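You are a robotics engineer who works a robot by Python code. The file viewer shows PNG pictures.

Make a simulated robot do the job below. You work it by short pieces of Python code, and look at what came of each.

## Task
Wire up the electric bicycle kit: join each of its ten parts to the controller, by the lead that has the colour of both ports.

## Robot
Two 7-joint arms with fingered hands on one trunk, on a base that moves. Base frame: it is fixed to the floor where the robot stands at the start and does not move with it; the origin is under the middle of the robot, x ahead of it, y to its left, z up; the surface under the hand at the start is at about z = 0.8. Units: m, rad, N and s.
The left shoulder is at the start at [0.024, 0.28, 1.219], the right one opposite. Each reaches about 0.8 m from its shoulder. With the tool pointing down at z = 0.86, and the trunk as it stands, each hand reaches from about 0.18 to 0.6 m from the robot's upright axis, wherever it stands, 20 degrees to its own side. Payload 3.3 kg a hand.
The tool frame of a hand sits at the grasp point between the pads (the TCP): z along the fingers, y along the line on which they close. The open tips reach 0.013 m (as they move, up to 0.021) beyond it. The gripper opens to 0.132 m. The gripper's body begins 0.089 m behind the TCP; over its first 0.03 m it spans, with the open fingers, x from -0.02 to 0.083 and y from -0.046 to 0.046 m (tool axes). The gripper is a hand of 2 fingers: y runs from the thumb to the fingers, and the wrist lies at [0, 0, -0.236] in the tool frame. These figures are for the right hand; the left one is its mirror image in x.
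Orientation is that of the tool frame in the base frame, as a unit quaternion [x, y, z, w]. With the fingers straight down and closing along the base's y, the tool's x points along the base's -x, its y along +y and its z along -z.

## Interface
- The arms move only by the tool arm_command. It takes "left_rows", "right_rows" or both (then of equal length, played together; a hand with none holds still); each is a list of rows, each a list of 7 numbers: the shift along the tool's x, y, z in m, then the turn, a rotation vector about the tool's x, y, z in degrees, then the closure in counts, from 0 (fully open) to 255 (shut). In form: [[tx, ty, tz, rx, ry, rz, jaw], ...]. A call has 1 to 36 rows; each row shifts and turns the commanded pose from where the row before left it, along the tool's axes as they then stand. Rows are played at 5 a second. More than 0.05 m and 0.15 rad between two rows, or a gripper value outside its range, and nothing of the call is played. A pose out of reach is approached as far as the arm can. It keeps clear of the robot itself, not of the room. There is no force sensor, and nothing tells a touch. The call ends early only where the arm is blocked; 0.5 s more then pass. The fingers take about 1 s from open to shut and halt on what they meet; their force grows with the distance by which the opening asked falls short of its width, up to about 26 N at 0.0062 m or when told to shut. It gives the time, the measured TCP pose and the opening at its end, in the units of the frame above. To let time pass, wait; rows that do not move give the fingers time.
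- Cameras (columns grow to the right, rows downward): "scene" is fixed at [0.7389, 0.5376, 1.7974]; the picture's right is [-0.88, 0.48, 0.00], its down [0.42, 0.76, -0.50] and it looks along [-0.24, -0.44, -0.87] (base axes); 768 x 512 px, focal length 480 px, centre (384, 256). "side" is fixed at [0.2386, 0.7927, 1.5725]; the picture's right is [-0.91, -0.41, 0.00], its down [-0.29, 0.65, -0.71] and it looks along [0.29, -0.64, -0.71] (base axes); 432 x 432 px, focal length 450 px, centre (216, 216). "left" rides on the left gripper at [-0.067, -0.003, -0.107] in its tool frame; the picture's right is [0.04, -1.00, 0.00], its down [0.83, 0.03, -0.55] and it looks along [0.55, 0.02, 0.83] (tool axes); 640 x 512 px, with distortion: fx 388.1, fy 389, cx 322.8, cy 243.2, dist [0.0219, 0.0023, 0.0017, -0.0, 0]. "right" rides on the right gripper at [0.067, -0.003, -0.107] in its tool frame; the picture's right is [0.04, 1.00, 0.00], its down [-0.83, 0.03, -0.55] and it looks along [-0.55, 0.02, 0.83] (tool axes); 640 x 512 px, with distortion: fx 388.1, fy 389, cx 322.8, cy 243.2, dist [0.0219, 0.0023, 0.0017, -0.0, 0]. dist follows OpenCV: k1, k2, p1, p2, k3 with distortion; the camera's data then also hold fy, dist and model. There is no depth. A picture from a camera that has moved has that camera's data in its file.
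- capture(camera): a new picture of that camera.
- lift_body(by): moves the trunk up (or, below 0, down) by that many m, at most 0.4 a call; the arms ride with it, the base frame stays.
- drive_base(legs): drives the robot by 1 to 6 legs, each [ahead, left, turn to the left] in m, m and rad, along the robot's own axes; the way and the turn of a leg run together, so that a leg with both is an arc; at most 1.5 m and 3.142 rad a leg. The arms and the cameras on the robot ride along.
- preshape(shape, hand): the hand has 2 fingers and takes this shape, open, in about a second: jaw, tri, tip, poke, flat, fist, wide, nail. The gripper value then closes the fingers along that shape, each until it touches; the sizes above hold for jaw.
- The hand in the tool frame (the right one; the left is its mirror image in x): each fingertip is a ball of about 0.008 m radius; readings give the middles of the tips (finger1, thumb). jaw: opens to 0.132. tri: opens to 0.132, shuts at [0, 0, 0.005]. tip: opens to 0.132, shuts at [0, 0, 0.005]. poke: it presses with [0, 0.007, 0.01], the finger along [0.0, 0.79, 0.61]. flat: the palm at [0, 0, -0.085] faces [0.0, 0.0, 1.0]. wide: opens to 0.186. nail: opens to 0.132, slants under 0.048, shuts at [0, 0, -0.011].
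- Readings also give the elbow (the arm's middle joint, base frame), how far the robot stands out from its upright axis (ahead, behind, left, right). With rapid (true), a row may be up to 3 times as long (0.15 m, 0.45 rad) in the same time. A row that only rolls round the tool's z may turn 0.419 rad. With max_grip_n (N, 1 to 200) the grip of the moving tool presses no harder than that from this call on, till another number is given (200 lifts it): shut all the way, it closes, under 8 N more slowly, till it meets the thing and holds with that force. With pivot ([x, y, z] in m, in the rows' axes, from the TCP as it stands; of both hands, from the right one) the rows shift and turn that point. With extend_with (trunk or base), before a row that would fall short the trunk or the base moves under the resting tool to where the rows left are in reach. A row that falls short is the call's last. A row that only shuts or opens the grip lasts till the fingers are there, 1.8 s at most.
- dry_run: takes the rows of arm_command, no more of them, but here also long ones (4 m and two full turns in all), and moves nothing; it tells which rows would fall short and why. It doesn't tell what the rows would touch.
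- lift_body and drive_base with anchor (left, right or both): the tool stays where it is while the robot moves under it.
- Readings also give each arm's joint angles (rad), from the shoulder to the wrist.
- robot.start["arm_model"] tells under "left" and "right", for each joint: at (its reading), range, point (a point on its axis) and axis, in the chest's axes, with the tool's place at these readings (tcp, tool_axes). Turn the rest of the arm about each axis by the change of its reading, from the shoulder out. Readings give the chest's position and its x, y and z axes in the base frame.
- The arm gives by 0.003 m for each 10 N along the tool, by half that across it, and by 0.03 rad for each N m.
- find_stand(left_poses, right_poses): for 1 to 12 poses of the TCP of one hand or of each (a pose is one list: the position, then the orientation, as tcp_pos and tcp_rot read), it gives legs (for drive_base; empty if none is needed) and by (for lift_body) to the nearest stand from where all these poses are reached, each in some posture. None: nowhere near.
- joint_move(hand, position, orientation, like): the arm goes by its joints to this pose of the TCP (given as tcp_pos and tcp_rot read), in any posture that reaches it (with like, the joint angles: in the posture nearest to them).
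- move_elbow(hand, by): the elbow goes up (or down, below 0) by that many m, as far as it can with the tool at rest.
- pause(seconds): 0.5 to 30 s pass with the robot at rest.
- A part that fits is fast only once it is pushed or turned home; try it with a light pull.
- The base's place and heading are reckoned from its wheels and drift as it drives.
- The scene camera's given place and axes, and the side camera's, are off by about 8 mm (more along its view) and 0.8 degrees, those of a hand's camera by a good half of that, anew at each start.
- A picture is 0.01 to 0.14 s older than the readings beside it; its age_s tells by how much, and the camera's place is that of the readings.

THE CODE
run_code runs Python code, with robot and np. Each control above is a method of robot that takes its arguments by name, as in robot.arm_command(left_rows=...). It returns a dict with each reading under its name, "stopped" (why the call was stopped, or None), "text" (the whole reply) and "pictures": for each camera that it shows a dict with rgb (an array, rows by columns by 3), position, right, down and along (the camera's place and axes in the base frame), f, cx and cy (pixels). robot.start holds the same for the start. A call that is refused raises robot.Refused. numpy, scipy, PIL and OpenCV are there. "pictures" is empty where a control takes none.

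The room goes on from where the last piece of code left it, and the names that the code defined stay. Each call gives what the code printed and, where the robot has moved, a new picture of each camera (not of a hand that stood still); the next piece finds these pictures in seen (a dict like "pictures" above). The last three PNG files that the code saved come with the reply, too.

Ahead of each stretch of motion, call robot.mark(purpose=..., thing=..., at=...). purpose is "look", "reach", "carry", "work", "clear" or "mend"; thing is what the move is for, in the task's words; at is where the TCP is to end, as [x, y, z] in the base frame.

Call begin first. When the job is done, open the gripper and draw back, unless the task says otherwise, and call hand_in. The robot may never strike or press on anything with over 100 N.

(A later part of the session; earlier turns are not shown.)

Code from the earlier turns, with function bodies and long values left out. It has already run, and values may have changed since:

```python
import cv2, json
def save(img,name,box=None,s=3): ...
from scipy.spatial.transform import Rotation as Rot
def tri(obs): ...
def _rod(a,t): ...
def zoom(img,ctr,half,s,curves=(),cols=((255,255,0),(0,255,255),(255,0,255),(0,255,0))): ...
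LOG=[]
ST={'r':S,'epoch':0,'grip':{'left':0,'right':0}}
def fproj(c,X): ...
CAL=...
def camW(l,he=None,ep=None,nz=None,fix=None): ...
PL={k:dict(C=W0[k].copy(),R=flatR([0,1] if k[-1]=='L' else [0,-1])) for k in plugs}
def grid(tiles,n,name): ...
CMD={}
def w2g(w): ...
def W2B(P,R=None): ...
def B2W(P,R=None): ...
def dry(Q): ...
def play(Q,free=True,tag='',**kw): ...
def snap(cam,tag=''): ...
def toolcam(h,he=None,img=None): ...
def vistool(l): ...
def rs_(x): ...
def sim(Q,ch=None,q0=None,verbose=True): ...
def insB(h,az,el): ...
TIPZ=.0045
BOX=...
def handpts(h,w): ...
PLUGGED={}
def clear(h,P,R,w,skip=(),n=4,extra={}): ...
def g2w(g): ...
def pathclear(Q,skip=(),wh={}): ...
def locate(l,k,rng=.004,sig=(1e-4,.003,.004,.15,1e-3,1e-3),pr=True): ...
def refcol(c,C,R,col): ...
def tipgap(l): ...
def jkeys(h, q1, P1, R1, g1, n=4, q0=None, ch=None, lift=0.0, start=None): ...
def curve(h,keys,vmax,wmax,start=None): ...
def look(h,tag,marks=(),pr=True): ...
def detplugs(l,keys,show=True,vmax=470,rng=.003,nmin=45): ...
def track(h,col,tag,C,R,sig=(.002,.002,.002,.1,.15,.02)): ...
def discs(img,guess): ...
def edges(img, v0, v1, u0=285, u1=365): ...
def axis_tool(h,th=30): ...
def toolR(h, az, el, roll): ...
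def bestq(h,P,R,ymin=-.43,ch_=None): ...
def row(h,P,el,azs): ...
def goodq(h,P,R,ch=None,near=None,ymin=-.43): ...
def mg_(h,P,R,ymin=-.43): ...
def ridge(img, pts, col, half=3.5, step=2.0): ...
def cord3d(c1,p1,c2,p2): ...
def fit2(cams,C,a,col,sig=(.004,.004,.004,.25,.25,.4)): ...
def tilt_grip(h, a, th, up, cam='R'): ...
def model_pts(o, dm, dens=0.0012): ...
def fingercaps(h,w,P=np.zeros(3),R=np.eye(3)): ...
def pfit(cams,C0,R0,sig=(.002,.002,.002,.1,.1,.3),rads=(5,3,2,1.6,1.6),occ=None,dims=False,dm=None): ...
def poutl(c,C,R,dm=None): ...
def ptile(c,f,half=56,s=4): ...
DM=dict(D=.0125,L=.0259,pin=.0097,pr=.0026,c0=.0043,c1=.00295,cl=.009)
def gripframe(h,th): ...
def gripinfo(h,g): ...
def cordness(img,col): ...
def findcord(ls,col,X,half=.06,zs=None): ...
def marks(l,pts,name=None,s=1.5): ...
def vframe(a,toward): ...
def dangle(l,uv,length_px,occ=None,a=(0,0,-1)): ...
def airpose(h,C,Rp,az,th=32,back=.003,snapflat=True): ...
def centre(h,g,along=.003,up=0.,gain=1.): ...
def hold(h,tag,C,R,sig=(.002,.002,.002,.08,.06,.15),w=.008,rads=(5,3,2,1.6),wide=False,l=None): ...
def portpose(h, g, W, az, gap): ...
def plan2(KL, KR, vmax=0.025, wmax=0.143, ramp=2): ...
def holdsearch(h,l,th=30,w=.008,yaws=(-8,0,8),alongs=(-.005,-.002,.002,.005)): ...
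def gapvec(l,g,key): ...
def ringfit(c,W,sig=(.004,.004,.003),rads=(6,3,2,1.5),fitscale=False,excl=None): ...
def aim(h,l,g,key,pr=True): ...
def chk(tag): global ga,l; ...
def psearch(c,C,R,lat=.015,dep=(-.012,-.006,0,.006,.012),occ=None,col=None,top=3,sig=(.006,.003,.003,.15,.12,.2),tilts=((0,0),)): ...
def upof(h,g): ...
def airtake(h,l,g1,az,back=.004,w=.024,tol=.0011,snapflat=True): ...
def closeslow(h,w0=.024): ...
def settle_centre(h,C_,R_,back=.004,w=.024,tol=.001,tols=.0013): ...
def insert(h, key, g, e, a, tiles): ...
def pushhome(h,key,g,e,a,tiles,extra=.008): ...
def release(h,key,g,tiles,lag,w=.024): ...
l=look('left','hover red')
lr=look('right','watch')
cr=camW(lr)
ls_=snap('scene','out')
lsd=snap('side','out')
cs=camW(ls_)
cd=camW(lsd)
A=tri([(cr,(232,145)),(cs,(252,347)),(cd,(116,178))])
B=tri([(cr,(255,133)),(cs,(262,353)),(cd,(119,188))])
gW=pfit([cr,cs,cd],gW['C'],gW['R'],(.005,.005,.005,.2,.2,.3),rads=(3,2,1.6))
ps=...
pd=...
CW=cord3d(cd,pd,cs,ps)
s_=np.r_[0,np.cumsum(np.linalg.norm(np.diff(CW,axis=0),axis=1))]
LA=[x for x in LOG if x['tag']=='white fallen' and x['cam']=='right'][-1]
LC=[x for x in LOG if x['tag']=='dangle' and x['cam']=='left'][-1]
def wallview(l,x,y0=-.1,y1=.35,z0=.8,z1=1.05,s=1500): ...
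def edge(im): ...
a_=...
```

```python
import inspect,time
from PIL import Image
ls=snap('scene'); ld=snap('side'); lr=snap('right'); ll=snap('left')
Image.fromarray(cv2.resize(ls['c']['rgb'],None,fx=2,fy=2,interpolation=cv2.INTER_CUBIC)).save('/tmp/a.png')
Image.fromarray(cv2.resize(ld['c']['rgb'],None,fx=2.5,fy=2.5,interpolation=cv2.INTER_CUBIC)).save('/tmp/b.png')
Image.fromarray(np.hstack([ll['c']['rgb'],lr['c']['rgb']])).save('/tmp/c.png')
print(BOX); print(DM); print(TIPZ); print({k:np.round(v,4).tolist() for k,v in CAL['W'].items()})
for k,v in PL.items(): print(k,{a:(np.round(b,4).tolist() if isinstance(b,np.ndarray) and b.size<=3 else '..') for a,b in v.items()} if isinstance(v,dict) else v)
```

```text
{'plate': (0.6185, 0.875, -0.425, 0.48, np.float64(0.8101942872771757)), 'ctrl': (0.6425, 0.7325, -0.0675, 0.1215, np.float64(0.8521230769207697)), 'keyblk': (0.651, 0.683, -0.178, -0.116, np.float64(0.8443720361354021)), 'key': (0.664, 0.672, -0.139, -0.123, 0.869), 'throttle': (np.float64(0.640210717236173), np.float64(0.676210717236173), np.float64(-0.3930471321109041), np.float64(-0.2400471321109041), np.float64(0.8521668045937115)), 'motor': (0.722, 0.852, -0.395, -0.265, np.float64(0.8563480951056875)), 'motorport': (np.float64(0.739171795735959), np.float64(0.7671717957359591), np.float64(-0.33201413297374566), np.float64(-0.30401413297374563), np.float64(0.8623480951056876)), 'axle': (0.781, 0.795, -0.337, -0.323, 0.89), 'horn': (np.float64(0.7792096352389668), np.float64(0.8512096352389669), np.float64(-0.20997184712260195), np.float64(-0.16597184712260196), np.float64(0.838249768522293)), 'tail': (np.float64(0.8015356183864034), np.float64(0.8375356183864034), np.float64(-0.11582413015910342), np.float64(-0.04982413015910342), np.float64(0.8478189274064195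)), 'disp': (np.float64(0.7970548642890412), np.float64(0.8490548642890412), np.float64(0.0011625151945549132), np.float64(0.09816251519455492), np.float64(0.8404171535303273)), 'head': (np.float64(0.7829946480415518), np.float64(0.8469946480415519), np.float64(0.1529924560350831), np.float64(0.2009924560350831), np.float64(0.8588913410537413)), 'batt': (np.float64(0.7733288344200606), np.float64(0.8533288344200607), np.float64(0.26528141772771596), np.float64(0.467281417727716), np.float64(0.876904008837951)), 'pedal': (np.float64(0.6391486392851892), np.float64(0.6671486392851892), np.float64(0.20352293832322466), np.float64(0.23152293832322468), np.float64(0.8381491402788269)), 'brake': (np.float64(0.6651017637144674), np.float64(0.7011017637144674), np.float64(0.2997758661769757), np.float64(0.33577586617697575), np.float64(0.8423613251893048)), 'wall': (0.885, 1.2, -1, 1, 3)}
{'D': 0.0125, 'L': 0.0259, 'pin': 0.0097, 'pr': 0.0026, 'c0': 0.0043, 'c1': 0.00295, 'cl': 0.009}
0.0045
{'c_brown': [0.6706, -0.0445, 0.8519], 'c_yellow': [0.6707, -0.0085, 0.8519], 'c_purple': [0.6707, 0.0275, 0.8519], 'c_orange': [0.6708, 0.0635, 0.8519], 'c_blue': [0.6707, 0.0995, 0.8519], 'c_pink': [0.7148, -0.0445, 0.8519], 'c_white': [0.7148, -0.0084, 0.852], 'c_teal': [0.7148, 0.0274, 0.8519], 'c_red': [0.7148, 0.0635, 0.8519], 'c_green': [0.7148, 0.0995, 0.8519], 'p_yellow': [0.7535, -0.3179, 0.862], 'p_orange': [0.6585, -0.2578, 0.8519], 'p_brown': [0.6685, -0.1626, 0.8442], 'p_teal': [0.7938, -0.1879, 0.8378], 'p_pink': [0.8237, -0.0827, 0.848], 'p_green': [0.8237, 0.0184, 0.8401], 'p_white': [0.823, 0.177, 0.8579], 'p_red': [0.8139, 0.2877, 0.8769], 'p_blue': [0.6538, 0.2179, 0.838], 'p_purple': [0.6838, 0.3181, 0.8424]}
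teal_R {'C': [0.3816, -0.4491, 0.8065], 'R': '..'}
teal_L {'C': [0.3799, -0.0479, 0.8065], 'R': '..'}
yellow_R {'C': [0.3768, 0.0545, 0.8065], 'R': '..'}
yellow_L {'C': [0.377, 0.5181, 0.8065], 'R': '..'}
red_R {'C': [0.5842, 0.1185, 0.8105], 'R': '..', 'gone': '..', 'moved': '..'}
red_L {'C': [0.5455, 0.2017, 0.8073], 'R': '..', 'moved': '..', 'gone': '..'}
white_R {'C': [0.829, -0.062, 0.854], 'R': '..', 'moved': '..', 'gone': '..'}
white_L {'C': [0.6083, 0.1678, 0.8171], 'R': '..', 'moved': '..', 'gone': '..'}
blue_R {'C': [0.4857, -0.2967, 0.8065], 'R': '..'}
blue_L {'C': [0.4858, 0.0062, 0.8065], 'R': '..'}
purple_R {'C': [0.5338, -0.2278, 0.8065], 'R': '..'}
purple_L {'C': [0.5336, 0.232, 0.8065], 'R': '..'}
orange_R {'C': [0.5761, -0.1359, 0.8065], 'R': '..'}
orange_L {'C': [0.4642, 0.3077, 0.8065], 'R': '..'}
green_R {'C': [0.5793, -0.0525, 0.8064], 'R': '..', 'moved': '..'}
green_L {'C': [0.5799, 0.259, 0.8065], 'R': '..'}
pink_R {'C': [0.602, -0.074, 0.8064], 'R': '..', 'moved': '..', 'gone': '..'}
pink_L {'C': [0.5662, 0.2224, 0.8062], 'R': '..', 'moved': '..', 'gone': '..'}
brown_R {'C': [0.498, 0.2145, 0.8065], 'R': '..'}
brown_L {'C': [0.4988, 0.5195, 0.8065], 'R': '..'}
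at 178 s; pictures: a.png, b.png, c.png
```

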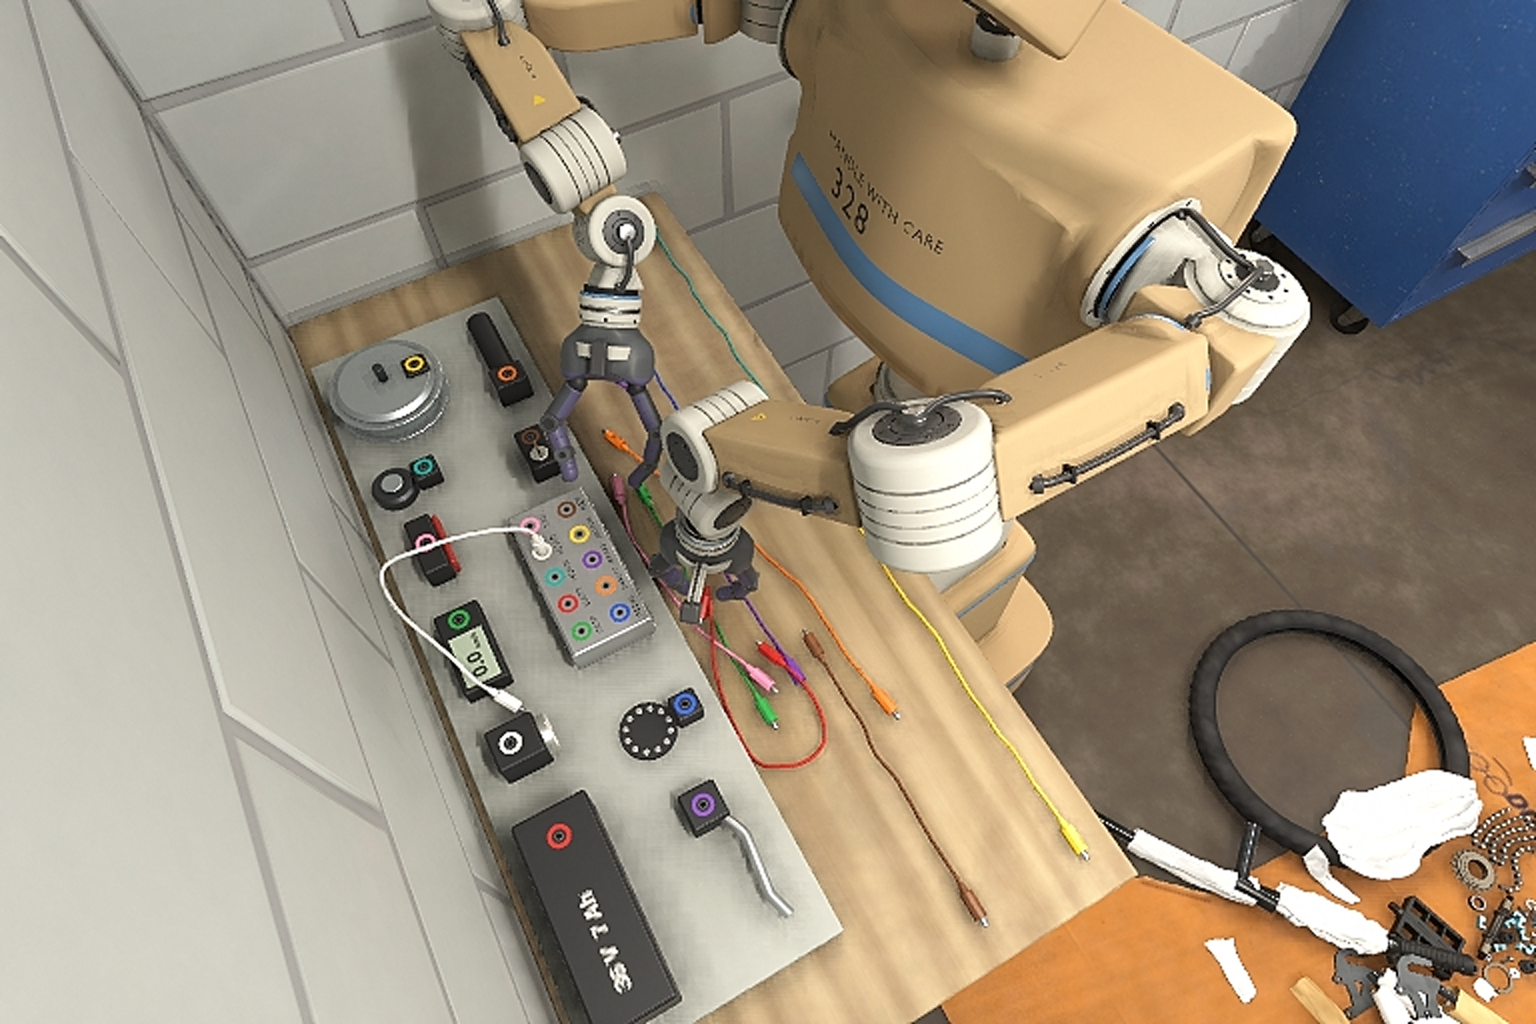

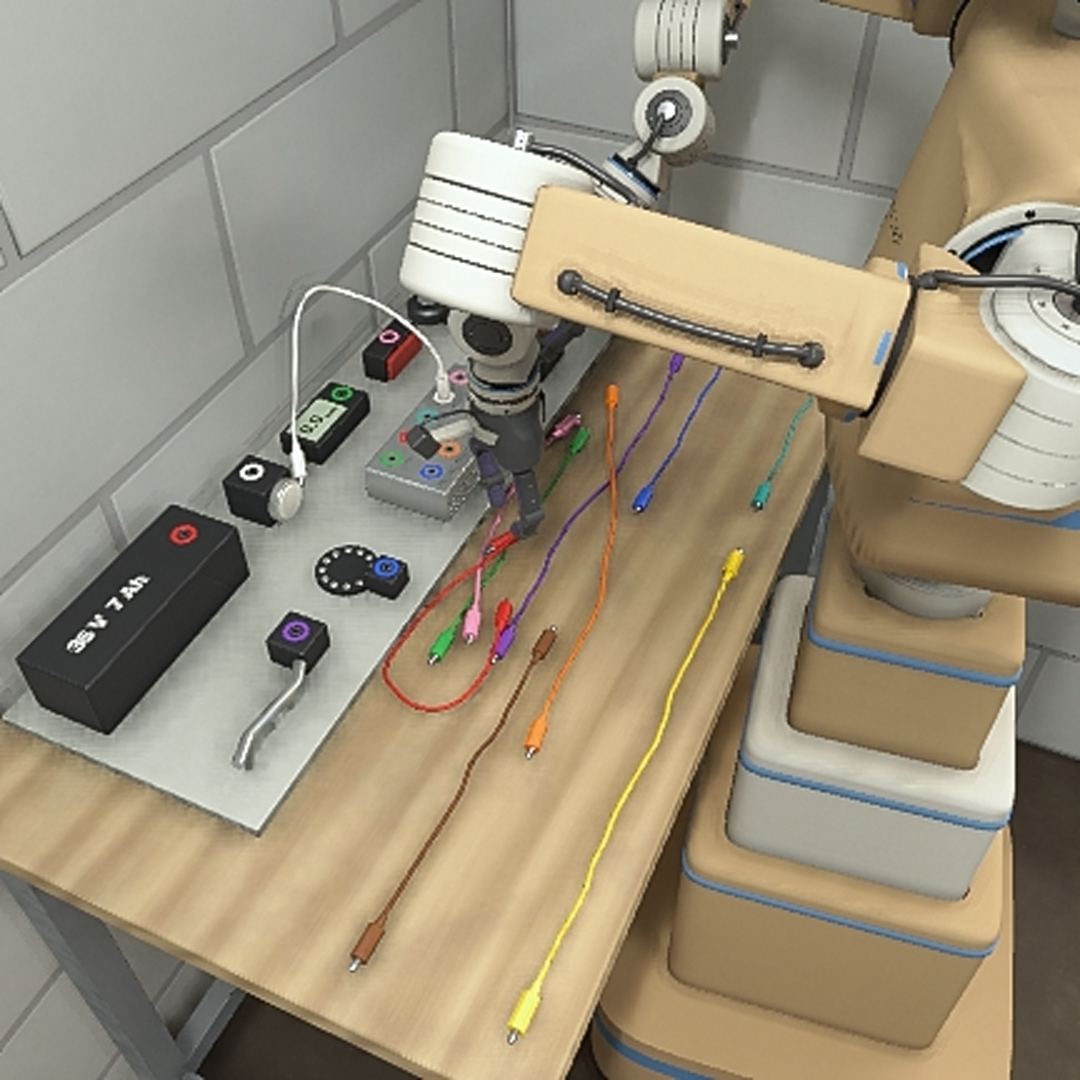

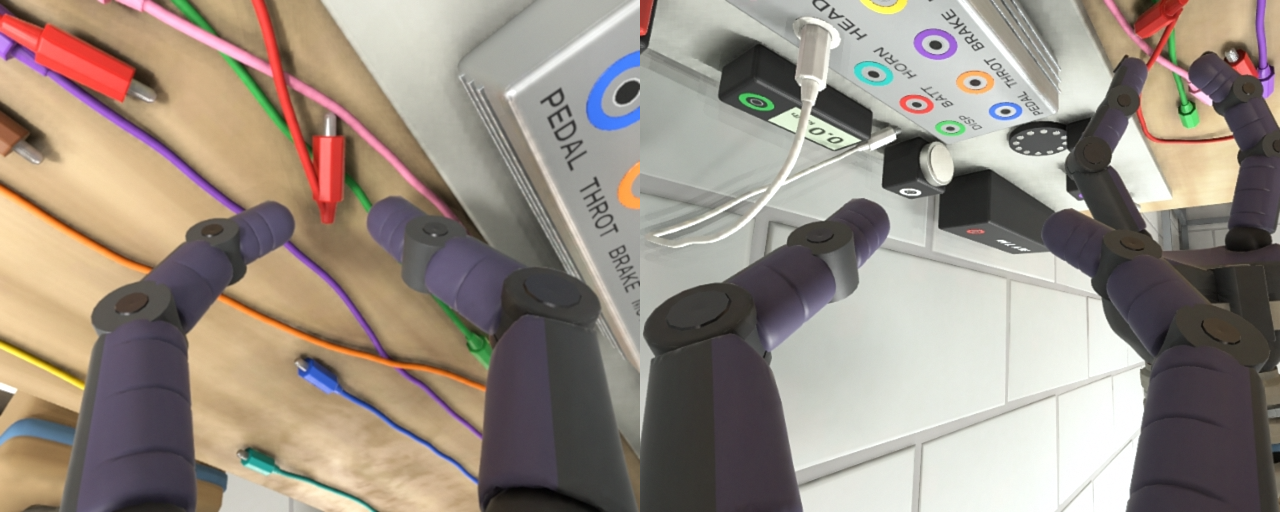

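```python
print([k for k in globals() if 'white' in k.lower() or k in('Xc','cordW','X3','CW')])
print(ST['r']['text'][:1500])
WC=np.array([[.7148,-.0084,.886],[.725,-.008,.915],[.76,-.008,.939],[.80,-.009,.947],[.84,-.010,.945],[.865,-.010,.937],[.868,.012,.922],[.853,.049,.889],[.825,.10,.845]])
save([marks(ls,WC,s=2)[400:800,300:700],marks(ld,WC,s=3)[250:650,250:650]],'/tmp/a.png') if False else None
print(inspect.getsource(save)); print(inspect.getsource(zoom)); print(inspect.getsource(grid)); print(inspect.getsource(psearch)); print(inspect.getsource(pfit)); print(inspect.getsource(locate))
t=np.hstack([marks(ls,WC,s=2)[400:800,300:700],marks(ld,WC,s=3)[250:650,250:650]]); Image.fromarray(t).save('/tmp/a.png')
```

```text
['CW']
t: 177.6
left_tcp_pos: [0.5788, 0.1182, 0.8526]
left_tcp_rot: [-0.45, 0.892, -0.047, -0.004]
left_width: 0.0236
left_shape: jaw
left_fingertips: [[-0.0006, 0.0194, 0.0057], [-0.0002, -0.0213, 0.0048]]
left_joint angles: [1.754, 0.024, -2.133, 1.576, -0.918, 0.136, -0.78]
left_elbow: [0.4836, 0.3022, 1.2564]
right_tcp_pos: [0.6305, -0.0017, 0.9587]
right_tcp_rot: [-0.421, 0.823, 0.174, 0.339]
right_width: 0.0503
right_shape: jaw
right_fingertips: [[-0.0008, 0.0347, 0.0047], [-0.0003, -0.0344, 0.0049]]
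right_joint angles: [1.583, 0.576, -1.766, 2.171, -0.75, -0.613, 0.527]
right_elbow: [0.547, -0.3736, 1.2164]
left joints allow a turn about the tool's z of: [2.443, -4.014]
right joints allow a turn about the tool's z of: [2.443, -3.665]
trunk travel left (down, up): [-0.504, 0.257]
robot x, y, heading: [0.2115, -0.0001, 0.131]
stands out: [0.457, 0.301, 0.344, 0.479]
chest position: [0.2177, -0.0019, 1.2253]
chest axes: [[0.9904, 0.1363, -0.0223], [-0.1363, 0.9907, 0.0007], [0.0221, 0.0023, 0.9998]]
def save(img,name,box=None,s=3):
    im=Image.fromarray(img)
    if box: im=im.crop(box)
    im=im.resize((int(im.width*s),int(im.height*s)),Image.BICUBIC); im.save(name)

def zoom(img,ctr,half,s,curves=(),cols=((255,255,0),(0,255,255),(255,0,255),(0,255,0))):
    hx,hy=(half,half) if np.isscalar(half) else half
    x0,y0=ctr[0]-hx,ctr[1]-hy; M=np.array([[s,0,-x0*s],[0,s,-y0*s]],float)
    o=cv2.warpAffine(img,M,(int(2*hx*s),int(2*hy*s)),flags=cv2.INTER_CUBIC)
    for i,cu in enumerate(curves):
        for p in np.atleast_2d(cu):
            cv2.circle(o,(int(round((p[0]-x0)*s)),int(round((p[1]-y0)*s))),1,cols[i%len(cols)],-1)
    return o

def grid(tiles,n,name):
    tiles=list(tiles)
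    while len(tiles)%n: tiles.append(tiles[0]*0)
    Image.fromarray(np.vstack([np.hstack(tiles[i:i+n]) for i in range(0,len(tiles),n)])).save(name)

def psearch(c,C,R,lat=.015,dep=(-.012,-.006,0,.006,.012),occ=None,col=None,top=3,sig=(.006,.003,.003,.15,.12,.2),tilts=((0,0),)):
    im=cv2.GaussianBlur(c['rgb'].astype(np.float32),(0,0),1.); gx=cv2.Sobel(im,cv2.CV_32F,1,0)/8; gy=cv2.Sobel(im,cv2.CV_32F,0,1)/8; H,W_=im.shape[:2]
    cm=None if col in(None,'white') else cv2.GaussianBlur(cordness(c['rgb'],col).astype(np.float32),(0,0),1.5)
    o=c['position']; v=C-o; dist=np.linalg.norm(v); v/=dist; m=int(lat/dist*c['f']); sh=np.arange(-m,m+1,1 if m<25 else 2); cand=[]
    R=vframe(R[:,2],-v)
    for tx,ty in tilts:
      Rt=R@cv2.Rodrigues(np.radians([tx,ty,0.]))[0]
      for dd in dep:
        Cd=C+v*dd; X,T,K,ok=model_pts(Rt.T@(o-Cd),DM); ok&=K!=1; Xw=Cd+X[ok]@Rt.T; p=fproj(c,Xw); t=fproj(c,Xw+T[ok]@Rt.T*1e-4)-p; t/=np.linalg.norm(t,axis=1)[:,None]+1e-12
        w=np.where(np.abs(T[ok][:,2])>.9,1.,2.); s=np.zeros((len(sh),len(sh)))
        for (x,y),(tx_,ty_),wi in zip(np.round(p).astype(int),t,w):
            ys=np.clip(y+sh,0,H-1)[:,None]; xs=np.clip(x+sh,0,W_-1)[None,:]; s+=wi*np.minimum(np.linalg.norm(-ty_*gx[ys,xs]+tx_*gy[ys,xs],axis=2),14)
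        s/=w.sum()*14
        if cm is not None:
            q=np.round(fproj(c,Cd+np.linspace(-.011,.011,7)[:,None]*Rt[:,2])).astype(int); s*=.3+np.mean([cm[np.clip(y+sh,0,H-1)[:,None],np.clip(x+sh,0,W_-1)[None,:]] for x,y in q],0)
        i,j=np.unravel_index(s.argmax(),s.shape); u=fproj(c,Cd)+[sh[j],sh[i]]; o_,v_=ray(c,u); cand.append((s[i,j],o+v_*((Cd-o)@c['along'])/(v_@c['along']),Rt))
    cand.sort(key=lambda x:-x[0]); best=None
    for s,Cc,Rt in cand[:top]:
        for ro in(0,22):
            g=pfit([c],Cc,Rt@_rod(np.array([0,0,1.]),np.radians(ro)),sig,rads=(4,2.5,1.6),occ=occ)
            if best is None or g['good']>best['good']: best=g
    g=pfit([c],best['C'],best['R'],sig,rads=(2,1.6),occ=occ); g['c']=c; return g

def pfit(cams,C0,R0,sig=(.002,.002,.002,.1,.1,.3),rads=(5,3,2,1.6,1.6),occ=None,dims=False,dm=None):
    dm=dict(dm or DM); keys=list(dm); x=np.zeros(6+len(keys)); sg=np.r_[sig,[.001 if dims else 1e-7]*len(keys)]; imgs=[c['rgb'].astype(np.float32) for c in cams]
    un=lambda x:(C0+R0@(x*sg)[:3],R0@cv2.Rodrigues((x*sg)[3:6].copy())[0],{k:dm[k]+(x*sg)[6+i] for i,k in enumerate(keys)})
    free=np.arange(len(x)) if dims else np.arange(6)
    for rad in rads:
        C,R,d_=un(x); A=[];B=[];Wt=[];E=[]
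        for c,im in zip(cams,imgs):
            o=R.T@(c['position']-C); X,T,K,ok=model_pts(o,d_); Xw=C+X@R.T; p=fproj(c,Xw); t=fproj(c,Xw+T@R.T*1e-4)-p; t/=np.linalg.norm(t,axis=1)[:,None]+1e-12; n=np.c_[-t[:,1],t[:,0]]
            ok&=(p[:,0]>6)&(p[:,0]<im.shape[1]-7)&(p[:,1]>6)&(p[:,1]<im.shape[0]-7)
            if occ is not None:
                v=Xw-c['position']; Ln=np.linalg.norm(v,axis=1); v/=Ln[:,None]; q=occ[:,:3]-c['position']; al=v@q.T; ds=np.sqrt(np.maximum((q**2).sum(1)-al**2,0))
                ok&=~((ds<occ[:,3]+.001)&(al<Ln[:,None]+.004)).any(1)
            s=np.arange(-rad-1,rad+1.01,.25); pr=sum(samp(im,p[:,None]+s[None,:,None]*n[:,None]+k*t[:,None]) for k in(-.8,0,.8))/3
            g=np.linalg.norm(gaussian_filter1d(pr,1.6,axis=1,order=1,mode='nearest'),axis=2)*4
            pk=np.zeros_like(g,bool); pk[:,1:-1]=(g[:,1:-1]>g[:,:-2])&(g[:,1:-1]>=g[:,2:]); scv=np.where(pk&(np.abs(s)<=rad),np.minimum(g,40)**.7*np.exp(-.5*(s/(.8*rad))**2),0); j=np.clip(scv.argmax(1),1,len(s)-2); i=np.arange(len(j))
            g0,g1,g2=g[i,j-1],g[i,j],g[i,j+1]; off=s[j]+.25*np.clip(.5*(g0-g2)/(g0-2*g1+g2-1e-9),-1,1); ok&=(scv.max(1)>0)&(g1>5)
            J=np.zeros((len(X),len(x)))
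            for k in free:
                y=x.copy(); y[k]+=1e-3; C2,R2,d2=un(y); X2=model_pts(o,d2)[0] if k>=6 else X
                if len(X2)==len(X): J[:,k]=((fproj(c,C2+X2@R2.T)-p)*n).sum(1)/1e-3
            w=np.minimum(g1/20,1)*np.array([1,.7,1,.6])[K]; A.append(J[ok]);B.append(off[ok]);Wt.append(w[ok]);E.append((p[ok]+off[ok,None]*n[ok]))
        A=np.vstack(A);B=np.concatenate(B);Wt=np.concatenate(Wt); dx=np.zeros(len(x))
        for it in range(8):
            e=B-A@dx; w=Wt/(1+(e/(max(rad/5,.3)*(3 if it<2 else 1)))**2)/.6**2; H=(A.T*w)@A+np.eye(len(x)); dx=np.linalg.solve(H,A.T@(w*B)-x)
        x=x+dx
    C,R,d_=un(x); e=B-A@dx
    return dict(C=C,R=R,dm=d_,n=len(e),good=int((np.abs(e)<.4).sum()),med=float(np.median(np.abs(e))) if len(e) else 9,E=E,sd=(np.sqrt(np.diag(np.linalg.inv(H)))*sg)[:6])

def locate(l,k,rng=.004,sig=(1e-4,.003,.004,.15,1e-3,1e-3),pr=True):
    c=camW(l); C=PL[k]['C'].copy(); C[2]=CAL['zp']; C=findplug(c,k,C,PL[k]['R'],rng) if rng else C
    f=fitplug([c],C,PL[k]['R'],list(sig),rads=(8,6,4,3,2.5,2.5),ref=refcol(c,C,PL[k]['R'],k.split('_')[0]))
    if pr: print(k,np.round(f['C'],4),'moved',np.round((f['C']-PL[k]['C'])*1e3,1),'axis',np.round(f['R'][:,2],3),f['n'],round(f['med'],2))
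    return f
at 178 s; pictures: a.png
```

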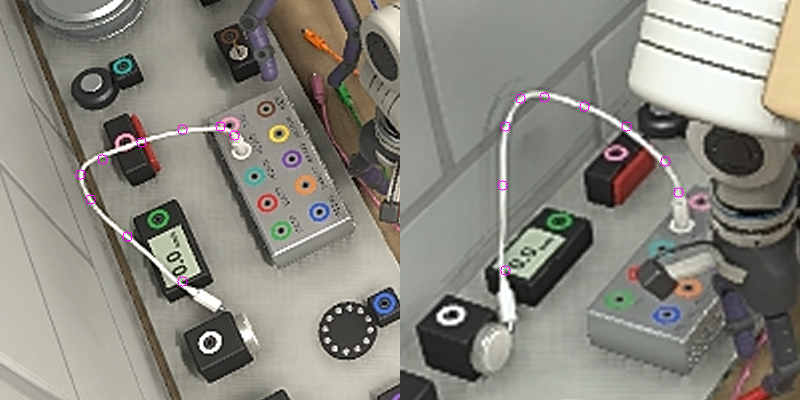

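```python
print(CW.shape); d_=np.r_[0,np.cumsum(np.linalg.norm(np.diff(CW,axis=0),axis=1))]; print(np.round(np.c_[CW,d_][::max(1,len(CW)//16)],3))
from scipy.interpolate import CubicSpline
dW=np.r_[0,np.cumsum(np.linalg.norm(np.diff(WC,axis=0),axis=1))]; csW=CubicSpline(dW,WC); print(dW+.034)
BOX['wall']=(0.888,1.2,-1,1,3)
res=[]; S_=np.linspace(0,dW[-1],80); Cs=csW(S_)
hp,nm=handpts('right',.026)
for s in np.arange(.17,.30,.015):
    X=csW(s); t=csW(s,1); t/=np.linalg.norm(t)
    for az in range(-10,70,10):
        for el in range(10,70,10):
            for ro in range(-75,76,15):
                R=insB('right',az,el)@_rod(np.array([0,0,1.]),np.radians(ro))
                if abs(t@R[:,0])<.8: continue
                P=X+R[:,2]*.010; c=clear('right',P,R,.026,n=1)[0]
                if c[0]<4: continue
                H=P+hp[:,:3]@R.T; dc=(np.linalg.norm(H[:,None]-Cs[None],axis=2)-hp[:,3:4]).min()
                res.append((round(s+.034,3),az,el,ro,c,round(dc*1e3,1),round(abs(t@R[:,0]),2)))
for s in sorted({r[0] for r in res}):
    o=sorted([r for r in res if r[0]==s],key=lambda r:-min(r[4][0],r[5]+4))[:4]
    for r in o:
        R=insB('right',r[1],r[2])@_rod(np.array([0,0,1.]),np.radians(r[3])); q=goodq('right',*W2B(csW(s-.034)+R[:,2]*.01,R)); print(r,None if q is None else np.round(q,1))
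```

```text
(81, 3)
[[ 0.761 -0.086  0.813  0.   ]
 [ 0.741 -0.04   0.874  0.079]
 [ 0.74  -0.018  0.908  0.12 ]
 [ 0.751 -0.012  0.926  0.142]
 [ 0.764 -0.008  0.939  0.162]
 [ 0.782 -0.009  0.945  0.182]
 [ 0.804 -0.011  0.947  0.203]
 [ 0.826 -0.013  0.946  0.225]
 [ 0.852 -0.017  0.942  0.252]
 [ 0.866 -0.008  0.935  0.272]
 [ 0.868  0.009  0.924  0.292]
 [ 0.865  0.024  0.91   0.313]
 [ 0.859  0.037  0.897  0.332]
 [ 0.851  0.052  0.887  0.352]
 [ 0.845  0.066  0.876  0.371]
 [ 0.838  0.08   0.864  0.39 ]
 [ 0.832  0.094  0.851  0.411]]
[0.034      0.06474411 0.1071823  0.14798671 0.18804916 0.21429797 0.24109349 0.29289117 0.36583636]
(np.float64(0.204), 60, 40, 75, (15.7, 'wall', 'fball'), np.float64(13.1), np.float64(0.8)) [ 1.4  0.3 -1.4  0.7 -0.7  0.2  0.8]
(np.float64(0.204), 60, 50, 75, (14.7, 'wall', 'fknuck'), np.float64(9.9), np.float64(0.83)) [ 1.1 -0.1  0.2  0.5 -0.7 -1.1 -0.5]
(np.float64(0.204), 60, 60, 60, (18.2, 'wall', 'tball'), np.float64(8.3), np.float64(0.83)) [ 1.3 -0.2  0.3  0.3 -0.1 -1.2 -1.3]
(np.float64(0.204), 60, 60, 75, (12.9, 'wall', 'fknuck'), np.float64(6.5), np.float64(0.85)) [ 1.3 -0.2  0.3  0.3 -0.  -1.2 -1.1]
(np.float64(0.264), 30, 40, 45, (5.7, 'wall', 'fnail'), np.float64(-0.1), np.float64(0.83)) [ 1.   0.  -0.8  0.9 -0.4 -0.7  0.1]
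(np.float64(0.264), 40, 40, 60, (5.8, 'wall', 'fnail'), np.float64(-1.5), np.float64(0.8)) [ 1.   0.1 -0.8  0.8 -0.6 -0.5  0.3]
(np.float64(0.264), 20, 40, 30, (5.3, 'wall', 'fnail'), np.float64(-4.6), np.float64(0.82)) [ 0.9 -0.  -0.9  0.9 -0.2 -0.8 -0.1]
(np.float64(0.264), 40, 30, 60, (6.4, 'wall', 'fnail'), np.float64(-4.6), np.float64(0.85)) [ 0.9  0.1 -0.9  1.  -0.4 -0.4  0.2]
(np.float64(0.279), 0, 50, 15, (7.4, 'wall', 'fnail'), np.float64(7.8), np.float64(0.85)) None
(np.float64(0.279), 10, 60, 30, (8.4, 'wall', 'fnail'), np.float64(2.7), np.float64(0.82)) None
(np.float64(0.279), 60, 10, 60, (6.5, 'wall', 'tnail'), np.float64(2.2), np.float64(0.85)) None
(np.float64(0.279), -10, 40, 0, (5.8, 'wall', 'fnail'), np.float64(12.0), np.float64(0.81)) None
(np.float64(0.294), 0, 60, 15, (14.9, 'wall', 'fnail'), np.float64(13.1), np.float64(0.83)) None
(np.float64(0.294), 10, 60, 30, (13.8, 'wall', 'fnail'), np.float64(10.7), np.float64(0.85)) None
(np.float64(0.294), -10, 50, 0, (13.6, 'wall', 'fnail'), np.float64(13.2), np.float64(0.82)) None
(np.float64(0.294), 0, 50, 15, (12.8, 'wall', 'fnail'), np.float64(14.0), np.float64(0.88)) None
(np.float64(0.309), -10, 40, 0, (17.2, 'wall', 'fnail'), np.float64(14.0), np.float64(0.85)) None
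(np.float64(0.309), -10, 50, 0, (18.7, 'disp', 'tnail'), np.float64(13.2), np.float64(0.83)) None
(np.float64(0.309), 0, 40, 15, (17.1, 'wall', 'fnail'), np.float64(15.2), np.float64(0.92)) [ 1.1 -0.4 -1.2  0.3 -0.  -0.8  0. ]
(np.float64(0.309), 0, 50, 15, (14.8, 'disp', 'tnail'), np.float64(14.3), np.float64(0.89)) None
(np.float64(0.324), -10, 40, 0, (9.3, 'ctrl', 'cam'), np.float64(13.6), np.float64(0.83)) None
(np.float64(0.324), -10, 50, 0, (8.3, 'disp', 'tnail'), np.float64(12.7), np.float64(0.81)) None
(np.float64(0.324), 10, 40, 15, (7.8, 'disp', 'tball'), np.float64(12.2), np.float64(0.84)) [ 1.  -0.2 -1.2  0.6 -0.1 -0.8  0. ]
(np.float64(0.324), 0, 40, 15, (6.5, 'disp', 'tnail'), np.float64(14.8), np.float64(0.9)) None
at 178 s; pictures: none, as the robot has not moved
```

```python
res=[]; hp,nm=handpts('right',.028)
for s in (.288,.296,.304,.312):
    X=csW(s-.034); t=csW(s-.034,1); t/=np.linalg.norm(t)
    for az in range(0,40,5):
        for el in range(25,55,5):
            for ro in range(0,61,10):
                R=insB('right',az,el)@_rod(np.array([0,0,1.]),np.radians(ro))
                if abs(t@R[:,0])<.75: continue
                P=X+R[:,2]*.011; c=clear('right',P,R,.028,n=1)[0]
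                if c[0]<7: continue
                H=P+hp[:,:3]@R.T; dc=(np.linalg.norm(H[:,None]-Cs[None],axis=2)-hp[:,3:4]).min()
                if dc>.003: res.append((s,az,el,ro,c,round(float(dc)*1e3,1),round(float(abs(t@R[:,0])),2)))
print(len(res))
for r in sorted(res,key=lambda r:-(r[1]-.3*r[2]-300*(r[0]-.3)))[:30]:
    R=insB('right',r[1],r[2])@_rod(np.array([0,0,1.]),np.radians(r[3])); q=goodq('right',*W2B(csW(r[0]-.034)+R[:,2]*.011,R)); print(r,None if q is None else np.round(q,1))
print(W2B([.8,0,.9]))
```

```text
183
(0.304, 15, 45, 50, (9.8, 'disp', 'tnail'), 3.4, 0.95) [ 1.1 -0.1 -1.   0.7 -0.3 -0.8  0.5]
(0.304, 15, 45, 60, (8.0, 'disp', 'tnail'), 5.7, 0.93) [ 1.1 -0.1 -1.   0.7 -0.3 -0.8  0.7]
(0.304, 10, 30, 50, (10.3, 'wall', 'fnail'), 5.4, 0.99) [ 1.  -0.1 -1.4  0.8  0.1 -0.8  0.6]
(0.304, 10, 30, 60, (8.8, 'wall', 'fnail'), 8.9, 0.95) [ 1.  -0.1 -1.4  0.8  0.1 -0.8  0.8]
(0.304, 15, 50, 40, (11.5, 'disp', 'tnail'), 3.4, 0.93) [ 1.1 -0.2 -0.8  0.5 -0.2 -0.8  0.1]
(0.304, 15, 50, 50, (9.4, 'disp', 'tnail'), 5.8, 0.94) [ 1.1 -0.2 -0.8  0.5 -0.2 -0.9  0.2]
(0.304, 15, 50, 60, (8.1, 'disp', 'tnail'), 8.7, 0.92) [ 1.1 -0.2 -0.8  0.5 -0.2 -0.9  0.4]
(0.288, 10, 50, 10, (13.7, 'wall', 'tnail'), 3.1, 0.76) [ 1.1 -0.3 -0.8  0.5 -0.2 -0.9 -0.4]
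(0.304, 10, 35, 40, (12.0, 'wall', 'fnail'), 3.2, 0.99) [ 1.  -0.1 -1.3  0.8 -0.  -0.8  0.5]
(0.304, 10, 35, 50, (10.1, 'wall', 'fnail'), 5.9, 0.98) [ 1.  -0.1 -1.3  0.8 -0.1 -0.8  0.7]
(0.304, 10, 35, 60, (8.4, 'wall', 'fnail'), 9.2, 0.95) [ 1.  -0.1 -1.3  0.8 -0.  -0.8  0.8]
(0.312, 15, 45, 10, (16.9, 'disp', 'tball'), 3.5, 0.76) [ 1.1 -0.2 -1.1  0.6 -0.3 -0.8 -0.2]
(0.312, 15, 45, 20, (13.5, 'disp', 'tball'), 3.2, 0.85) [ 1.1 -0.2 -1.1  0.6 -0.3 -0.8  0. ]
(0.312, 15, 45, 30, (9.9, 'disp', 'tnail'), 3.2, 0.91) [ 1.1 -0.2 -1.1  0.6 -0.3 -0.8  0.2]
(0.296, 10, 45, 40, (9.1, 'wall', 'fnail'), 3.7, 0.96) [ 1.1 -0.2 -1.   0.6 -0.2 -0.9  0.2]
(0.312, 10, 30, 50, (7.0, 'disp', 'tball'), 10.3, 0.99) [ 1.  -0.1 -1.4  0.7  0.1 -0.8  0.7]
(0.296, 5, 30, 30, (8.9, 'wall', 'fnail'), 4.8, 0.98) [ 1.1 -0.1 -1.5  0.7  0.1 -0.9  0.4]
(0.296, 5, 30, 40, (7.3, 'wall', 'fnail'), 7.1, 1.0) [ 1.1 -0.1 -1.5  0.7  0.  -0.9  0.6]
(0.304, 10, 40, 10, (16.8, 'wall', 'tnail'), 3.4, 0.82) [ 1.1 -0.1 -1.2  0.7 -0.2 -0.9 -0.1]
(0.304, 10, 40, 20, (16.9, 'wall', 'fnail'), 3.9, 0.9) [ 1.1 -0.1 -1.2  0.7 -0.2 -0.9  0.1]
(0.304, 10, 40, 30, (14.4, 'wall', 'fnail'), 4.2, 0.96) [ 1.1 -0.1 -1.2  0.7 -0.2 -0.9  0.2]
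(0.304, 10, 40, 40, (12.1, 'wall', 'fnail'), 5.6, 0.98) [ 1.1 -0.1 -1.2  0.7 -0.2 -0.9  0.4]
(0.304, 10, 40, 50, (9.9, 'wall', 'fnail'), 7.9, 0.97) [ 1.  -0.1 -1.2  0.7 -0.1 -0.9  0.6]
(0.304, 10, 40, 60, (8.0, 'wall', 'fnail'), 10.9, 0.94) [ 1.  -0.2 -1.1  0.7 -0.1 -0.9  0.7]
(0.312, 15, 50, 20, (12.2, 'disp', 'tnail'), 5.3, 0.82) [ 1.1 -0.3 -0.9  0.4 -0.3 -0.8 -0.2]
(0.312, 15, 50, 30, (8.6, 'disp', 'tnail'), 6.3, 0.89) [ 1.1 -0.3 -0.9  0.4 -0.3 -0.8 -0. ]
(0.296, 10, 50, 10, (16.7, 'wall', 'tnail'), 4.1, 0.77) [ 1.1 -0.3 -0.8  0.5 -0.1 -0.9 -0.5]
(0.296, 10, 50, 20, (15.5, 'wall', 'fnail'), 3.6, 0.85) [ 1.1 -0.3 -0.8  0.5 -0.1 -0.9 -0.3]
(0.296, 10, 50, 30, (12.3, 'wall', 'fnail'), 4.1, 0.91) [ 1.1 -0.3 -0.8  0.5 -0.1 -0.9 -0.1]
(0.296, 10, 50, 40, (9.4, 'wall', 'fnail'), 5.5, 0.94) [ 1.1 -0.3 -0.8  0.5 -0.1 -0.9  0. ]
[0.8 0.  0.9]
at 178 s; pictures: none, as the robot has not moved
```

```python
def cordclear(Q,h,Cs):
    o=[]
    for i,(P,R,g) in enumerate(Q[h]):
        P,R=B2W(P,R); hp,nm=handpts(h,g2w(g)); H=P+hp[:,:3]@R.T; D=np.linalg.norm(H[:,None]-Cs[None],axis=2)-hp[:,3:4]; o.append((round(float(D.min())*1e3,1),i,nm[int(D.min(1).argmin())]))
    print(h,'cord clearance',min(o),'end',o[-1])
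Rh=insB('right',8,40)@_rod(np.array([0,0,1.]),np.radians(20)); Xh=csW(.30-.034); Ph_=Xh+Rh[:,2]*.011; print(np.round(Xh,3),np.round(Ph_,3))
KR=[(np.array([.69,.02,.985]),insB('right',32,43)@_rod(np.array([0,0,1.]),np.radians(8)),w2g(.03)),
    (Ph_-Rh[:,2]*.10+[0,.022,0],Rh,w2g(.024)),(Ph_-Rh[:,2]*.04+[0,.006,0],Rh,w2g(.028))]
RLw=insB('left',-45,58); PLw=np.array([.69,.235,.97]); qL=goodq('left',PLw,RLw,near=np.array(ST['r']['left_joint angles'])); print(np.round(qL,2))
P0,R0=CMD['left']; 
from scipy.spatial.transform import Slerp
sl=lambda A,B,t:Slerp([0,1],Rot.from_matrix([A,B]))(t).as_matrix()
KL=[(np.array([.595,.19,.925]),sl(R0,RLw,.4),w2g(.024)),(np.array([.66,.23,.962]),sl(R0,RLw,.85),w2g(.024)),(PLw,RLw,w2g(.024))]
Q=plan2(KL,KR,vmax=.035); sim(Q); pathclear(Q,skip=('red_R',)); cordclear(Q,'right',Cs); cordclear(Q,'left',Cs); print(dry(Q)['text'][:300])
```

```text
[0.85  0.053 0.884] [0.859 0.054 0.877]
[ 1.68  0.68 -1.7   1.63 -0.94  0.04  0.05]
left rows 13 err 0.0000 margin 0.45 (row 0 q3) end [1.7, 0.68, -1.75, 1.63, -0.9, 0.06, 0.07] elbow y 0.32..0.47 zmin 1.25
right rows 13 err 0.0000 margin 0.22 (row 7 q5) end [1.39, -0.14, -1.76, 0.87, -0.74, -0.76, 1.13] elbow y -0.37..-0.17 zmin 1.16
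arm gap min 0.081 at row 0, end 0.132
left least clearance ((36.6, 'ctrl', 'tknuck'), 0) end (104.4, 'batt', 'tnail')
right least clearance ((44.1, 'c_white.cord', 'cam'), 12) end (44.1, 'c_white.cord', 'cam')
right cord clearance (11.5, 11, 'tprox') end (12.2, 12, 'tprox')
left cord clearance (140.2, 0, 'tmid') end (215.0, 12, 'fnail')
every row is in reach
left fingertips at the last pose, as now bent (base frame): [[0.678, 0.218, 0.966], [0.707, 0.247, 0.967]]
right fingertips at the last pose, as now bent (base frame): [[0.833, 0.089, 0.909], [0.827, 0.024, 0.891]]
at 178 s; pictures: scene, side
```

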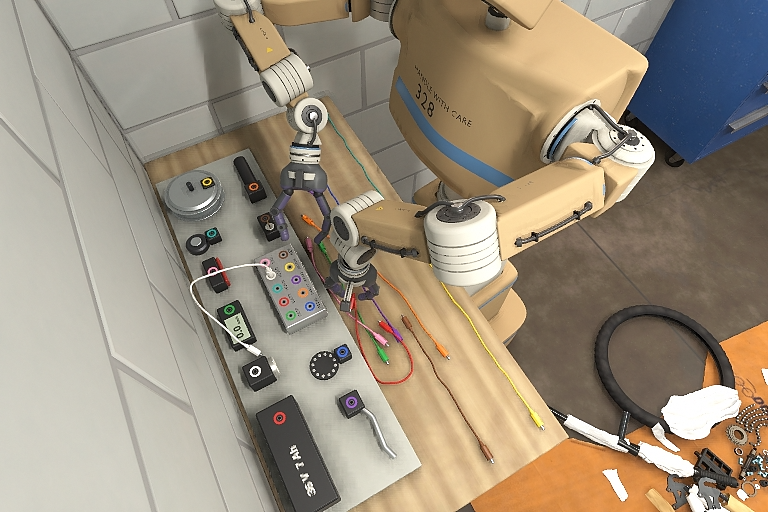

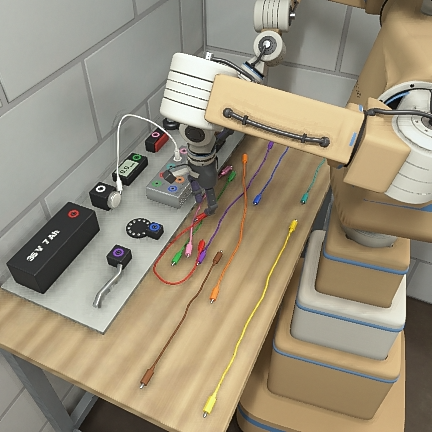

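```python
robot.mark(purpose='mend',thing='white lead',at=[round(float(x),3) for x in Ph_])
r=play(Q)
l=look('right','prehook'); c=camW(l); tc=toolcam('right',img=l['c']['rgb'])
Pv,Rv=vistool(l); print(np.round((Pv-CMD['right'][0])*1e3,1))
Image.fromarray(marks(l,np.vstack([csW(np.linspace(.2,.33,14)),Ph_]))).save('/tmp/a.png')
```

```text
left meas-cmd mm [ 1.9 -1.6  1.5] mrad [-2.3 -4.6 -2.6] w 0.0236 q [1.79, 0.67, -1.85, 1.67, -0.84, 0.08, 0.13]
right meas-cmd mm [-1.  -0.5 -0. ] mrad [-1.8  2.1  3.3] w 0.0264 q [1.48, -0.14, -1.89, 0.95, -0.82, -0.69, 1.33]
right marks ['p_green'] [] err 0.01 nz [-1.  -0.8 -1.1 -0.1  0.9 -0.5]
Traceback (most recent call last):
  File "code171", line 3, in <module>
    l=look('right','prehook'); c=camW(l); tc=toolcam('right',img=l['c']['rgb'])
                                             ~~~~~~~^^^^^^^^^^^^^^^^^^^^^^^^^^^
  File "code24", line 12, in toolcam
    he=CAL['he'][h] if he is None else he; c=dict(P0[h]); c['rgb']=img; t,R=NOM[h]; c['position']=t+R@he[:3]; c['right'],c['down'],c['along']=(R@cv2.Rodrigues(he[3:].copy())[0]).T; return c
                                                  ~~^^^
IndexError: only integers, slices (`:`), ellipsis (`...`), numpy.newaxis (`None`) and integer or boolean arrays are valid indices
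at 181 s; pictures: scene, right, left, side
```

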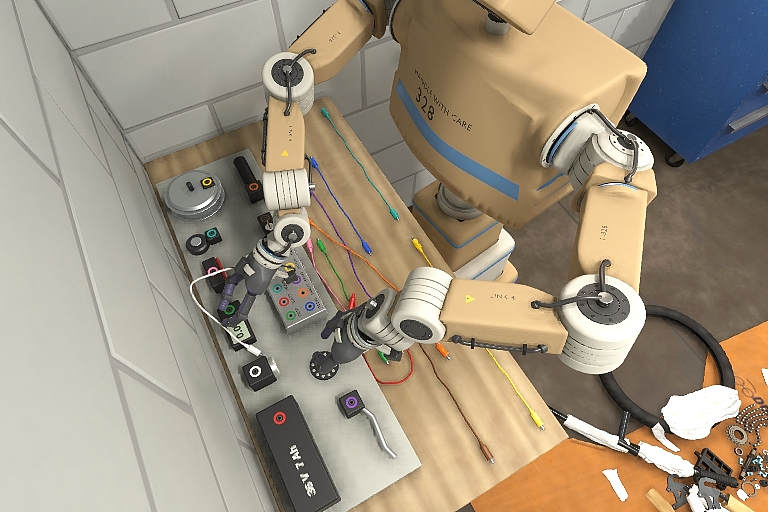

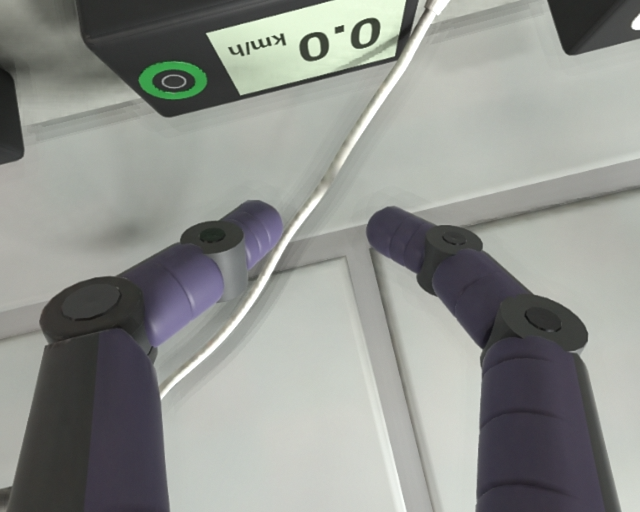

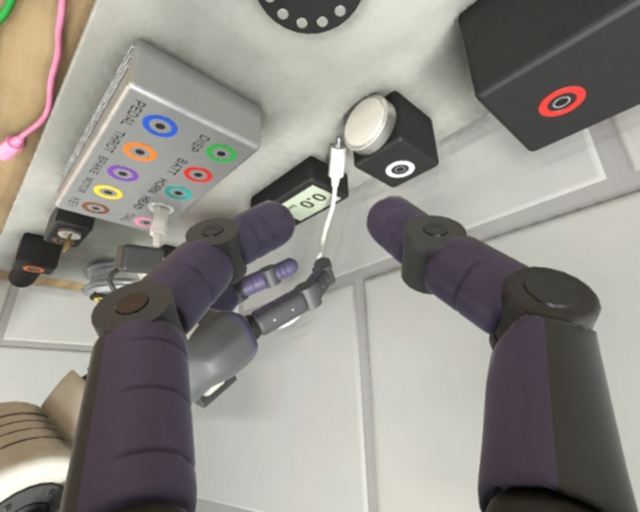

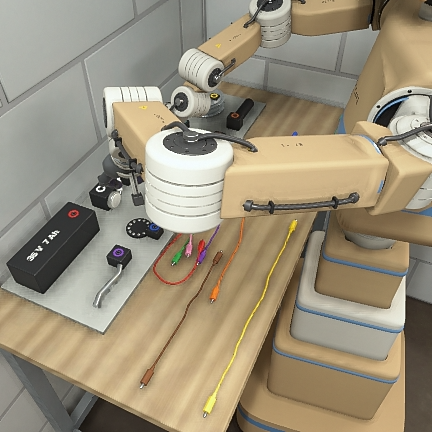

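```python
import types,builtins,dis
P0=robot.start['pictures']; print(P0.keys())
def gnames(co):
    s={i.argval for i in dis.get_instructions(co) if i.opname=='LOAD_GLOBAL'}
    for k in co.co_consts:
        if isinstance(k,types.CodeType): s|=gnames(k)
    return s
G=globals(); used={}
for n,f in list(G.items()):
    if isinstance(f,types.FunctionType) and f.__code__.co_filename.startswith('code'):
        for x in gnames(f.__code__):
            if x in G and not callable(G[x]) and not isinstance(G[x],types.ModuleType): used.setdefault(x,[]).append(n)
print({k:v[:3] for k,v in used.items()})
print(sorted(n for n,f in G.items() if isinstance(f,types.FunctionType) and f.__code__.co_filename.startswith('code')))
print(toolcam('right')['position'],toolcam('right')['f'])
l2=look('left','wait'); c2=camW(l2); c1=camW(l)
p1=ridge(c1['rgb'],[(418,30),(380,95),(330,175),(285,240),(245,305),(200,358)],'white',half=9,step=8); p2=ridge(c2['rgb'],[(336,185),(331,212),(325,235),(320,256)],'white',half=5)
X3=cord3d(c2,p2[::3],c1,p1); print(np.round(X3,4)); Pv,Rv=vistool(l); print(np.round((X3-Pv)@Rv*1e3,1))
```

```text
dict_keys(['scene', 'right', 'left', 'side'])
{'AMn': ['fk', 'ik', 'follow'], 'rs': ['best'], 'T0': ['allik'], 'L6T': ['allik'], 'SH': ['allik'], 'MY': ['allik'], 'LU': ['allik'], 'RNG': ['allik', 'sim'], 'L56': ['allik'], 'MX': ['allik'], 'LF': ['allik'], 'cR0': ['CH'], 'S': ['CH'], 'CAL': ['fn', 'toolcam', 'epT'], 'PLUGGED': ['fn', 'plugcaps', 'release'], 'PL': ['fn', 'detplugs', 'bundle'], 'NOM': ['toolcam'], 'P0': ['toolcam'], 'ST': ['log', 'show', 'logseen'], 'LOG': ['log', 'logseen', 'bundle'], 'seen': ['logseen'], 'Wp': ['box'], 'DIR': ['findring'], 'ports': ['detect', 'bundle'], 'DIM': ['plugverts', 'fitplug'], 'OCT': ['plugverts'], 'CIR': ['plugverts'], 'COL':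 ['findplug', 'refcol', 'ridge'], 'SN': ['bundle', 'solve1'], 'plugs': ['bundle'], 'FT': ['bundle'], 'REF': ['bundle'], 'CMD': ['synccmd', 'curve', 'mkrows'], 'robot': ['dry', 'play', 'snap'], 'TIPZ': ['graspTCP', 'graspB', 'handpts'], 'pts_r': ['rs_'], 'cr': ['rs_'], 'cl': ['rs_'], 'pts_l': ['rs_'], 'mid': ['manifold', 'bestB', 'goodq'], 'half': ['manifold', 'bestB', 'goodq'], 'u0': ['zz'], 'FLIP': ['insB'], 'BOX': ['clear'], 'ZT': ['clear'], 'SEQ': ['track', 'hold', 'airtake'], '_a': ['model_pts'], 'OV': ['model_pts'], 'DM': ['pfit', 'poutl', 'dangle'], 'RR': ['ringfit'], 'l': ['chk'], 'ga': ['chk'], 'tl': ['chk']}
['B2W', 'CH', 'F', 'Kd', 'Rx', 'Ry', 'Rz', 'W2B', '_nom', '_rod', 'adj', 'aim', 'airpose', 'airtake', 'allik', 'axis_tool', 'best', 'bestB', 'bestq', 'bm', 'bmf', 'box', 'bp', 'bundle', 'camR', 'camW', 'camintool', 'caps', 'centre', 'chestnow', 'chk', 'chroma', 'clear', 'closeslow', 'cord3d', 'cordclear', 'cordness', 'curve', 'dangle', 'detect', 'detplugs', 'discs', 'dry', 'ease', 'edge', 'edges', 'epT', 'fcurve', 'findcord', 'findplug', 'findring', 'fingercaps', 'fit2', 'fitplug', 'fixcmd', 'fk', 'flatR', 'fn', 'follow', 'fproj', 'frame', 'g2w', 'gapvec', 'gnames', 'go', 'goodq', 'graspB', 'graspTCP', 'grid', 'gripframe', 'gripinfo', 'handpts', 'hold', 'holdsearch', 'hullpts', 'ik', 'inhand', 'insB', 'insR', 'insert', 'intool', 'jkeys', 'lb', 'locate', 'log', 'logseen', 'look', 'manifold', 'marks', 'meas', 'mg', 'mg_', 'mkrows', 'model_pts', 'okE', 'onz', 'orth', 'outline', 'pathclear', 'pfit', 'pickB', 'pickR', 'plan', 'plan2', 'plan_view', 'play', 'plug_in_tool', 'plugcaps', 'plugedges', 'plugverts', 'portpose', 'pose', 'poutl', 'proj', 'psearch', 'ptile', 'pushhome', 'ray', 'refcol', 'release', 'relpose', 'ridge', 'ringfit', 'rolled', 'row', 'rs_', 'rt',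 'rv', 's2', 'sa', 'samp', 'save', 'sc', 'sc3', 'sd', 'search', 'segd', 'settle_centre', 'shift', 'show', 'sim', 'sl', 'snap', 'solve1', 'sph', 'synccmd', 'tilt_grip', 'tipgap', 'toolR', 'toolcam', 'toolpose', 'topview', 'track', 'tri', 'upof', 'vframe', 'vistool', 'w2g', 'wallview', 'zb', 'zl', 'zoom', 'zr', 'zz']
[ 0.06775976 -0.00236998 -0.10376709] 388.1
left marks ['c_brown', 'c_yellow', 'c_purple', 'c_orange', 'c_blue', 'c_teal', 'c_red', 'c_green', 'p_white', 'p_red'] [] err 0.37 nz [ 0.6 -0.4  0.3 -1.3 -0.2  0.7]
[[0.8286 0.1001 0.8456]
 [0.8312 0.0962 0.8492]
 [0.8333 0.0921 0.8528]
 [0.835  0.0878 0.8565]
 [0.8367 0.0834 0.8602]
 [0.8383 0.079  0.864 ]
 [0.8402 0.0746 0.8679]
 [0.8423 0.0701 0.8719]
 [0.845  0.0655 0.8758]
 [0.8481 0.0607 0.8797]
 [0.851  0.0557 0.8836]]
[[50.6 28.1 43.5]
 [45.4 25.5 42.8]
 [40.4 22.6 41.5]
 [35.5 19.5 40. ]
 [30.7 16.4 38.4]
 [25.7 13.3 36.7]
 [20.6 10.3 35.1]
 [15.3  7.1 33.7]
 [ 9.6  3.9 32.7]
 [ 3.6  0.6 32. ]
 [-2.3 -3.  31.1]]
at 181 s; pictures: none, as the robot has not moved
```

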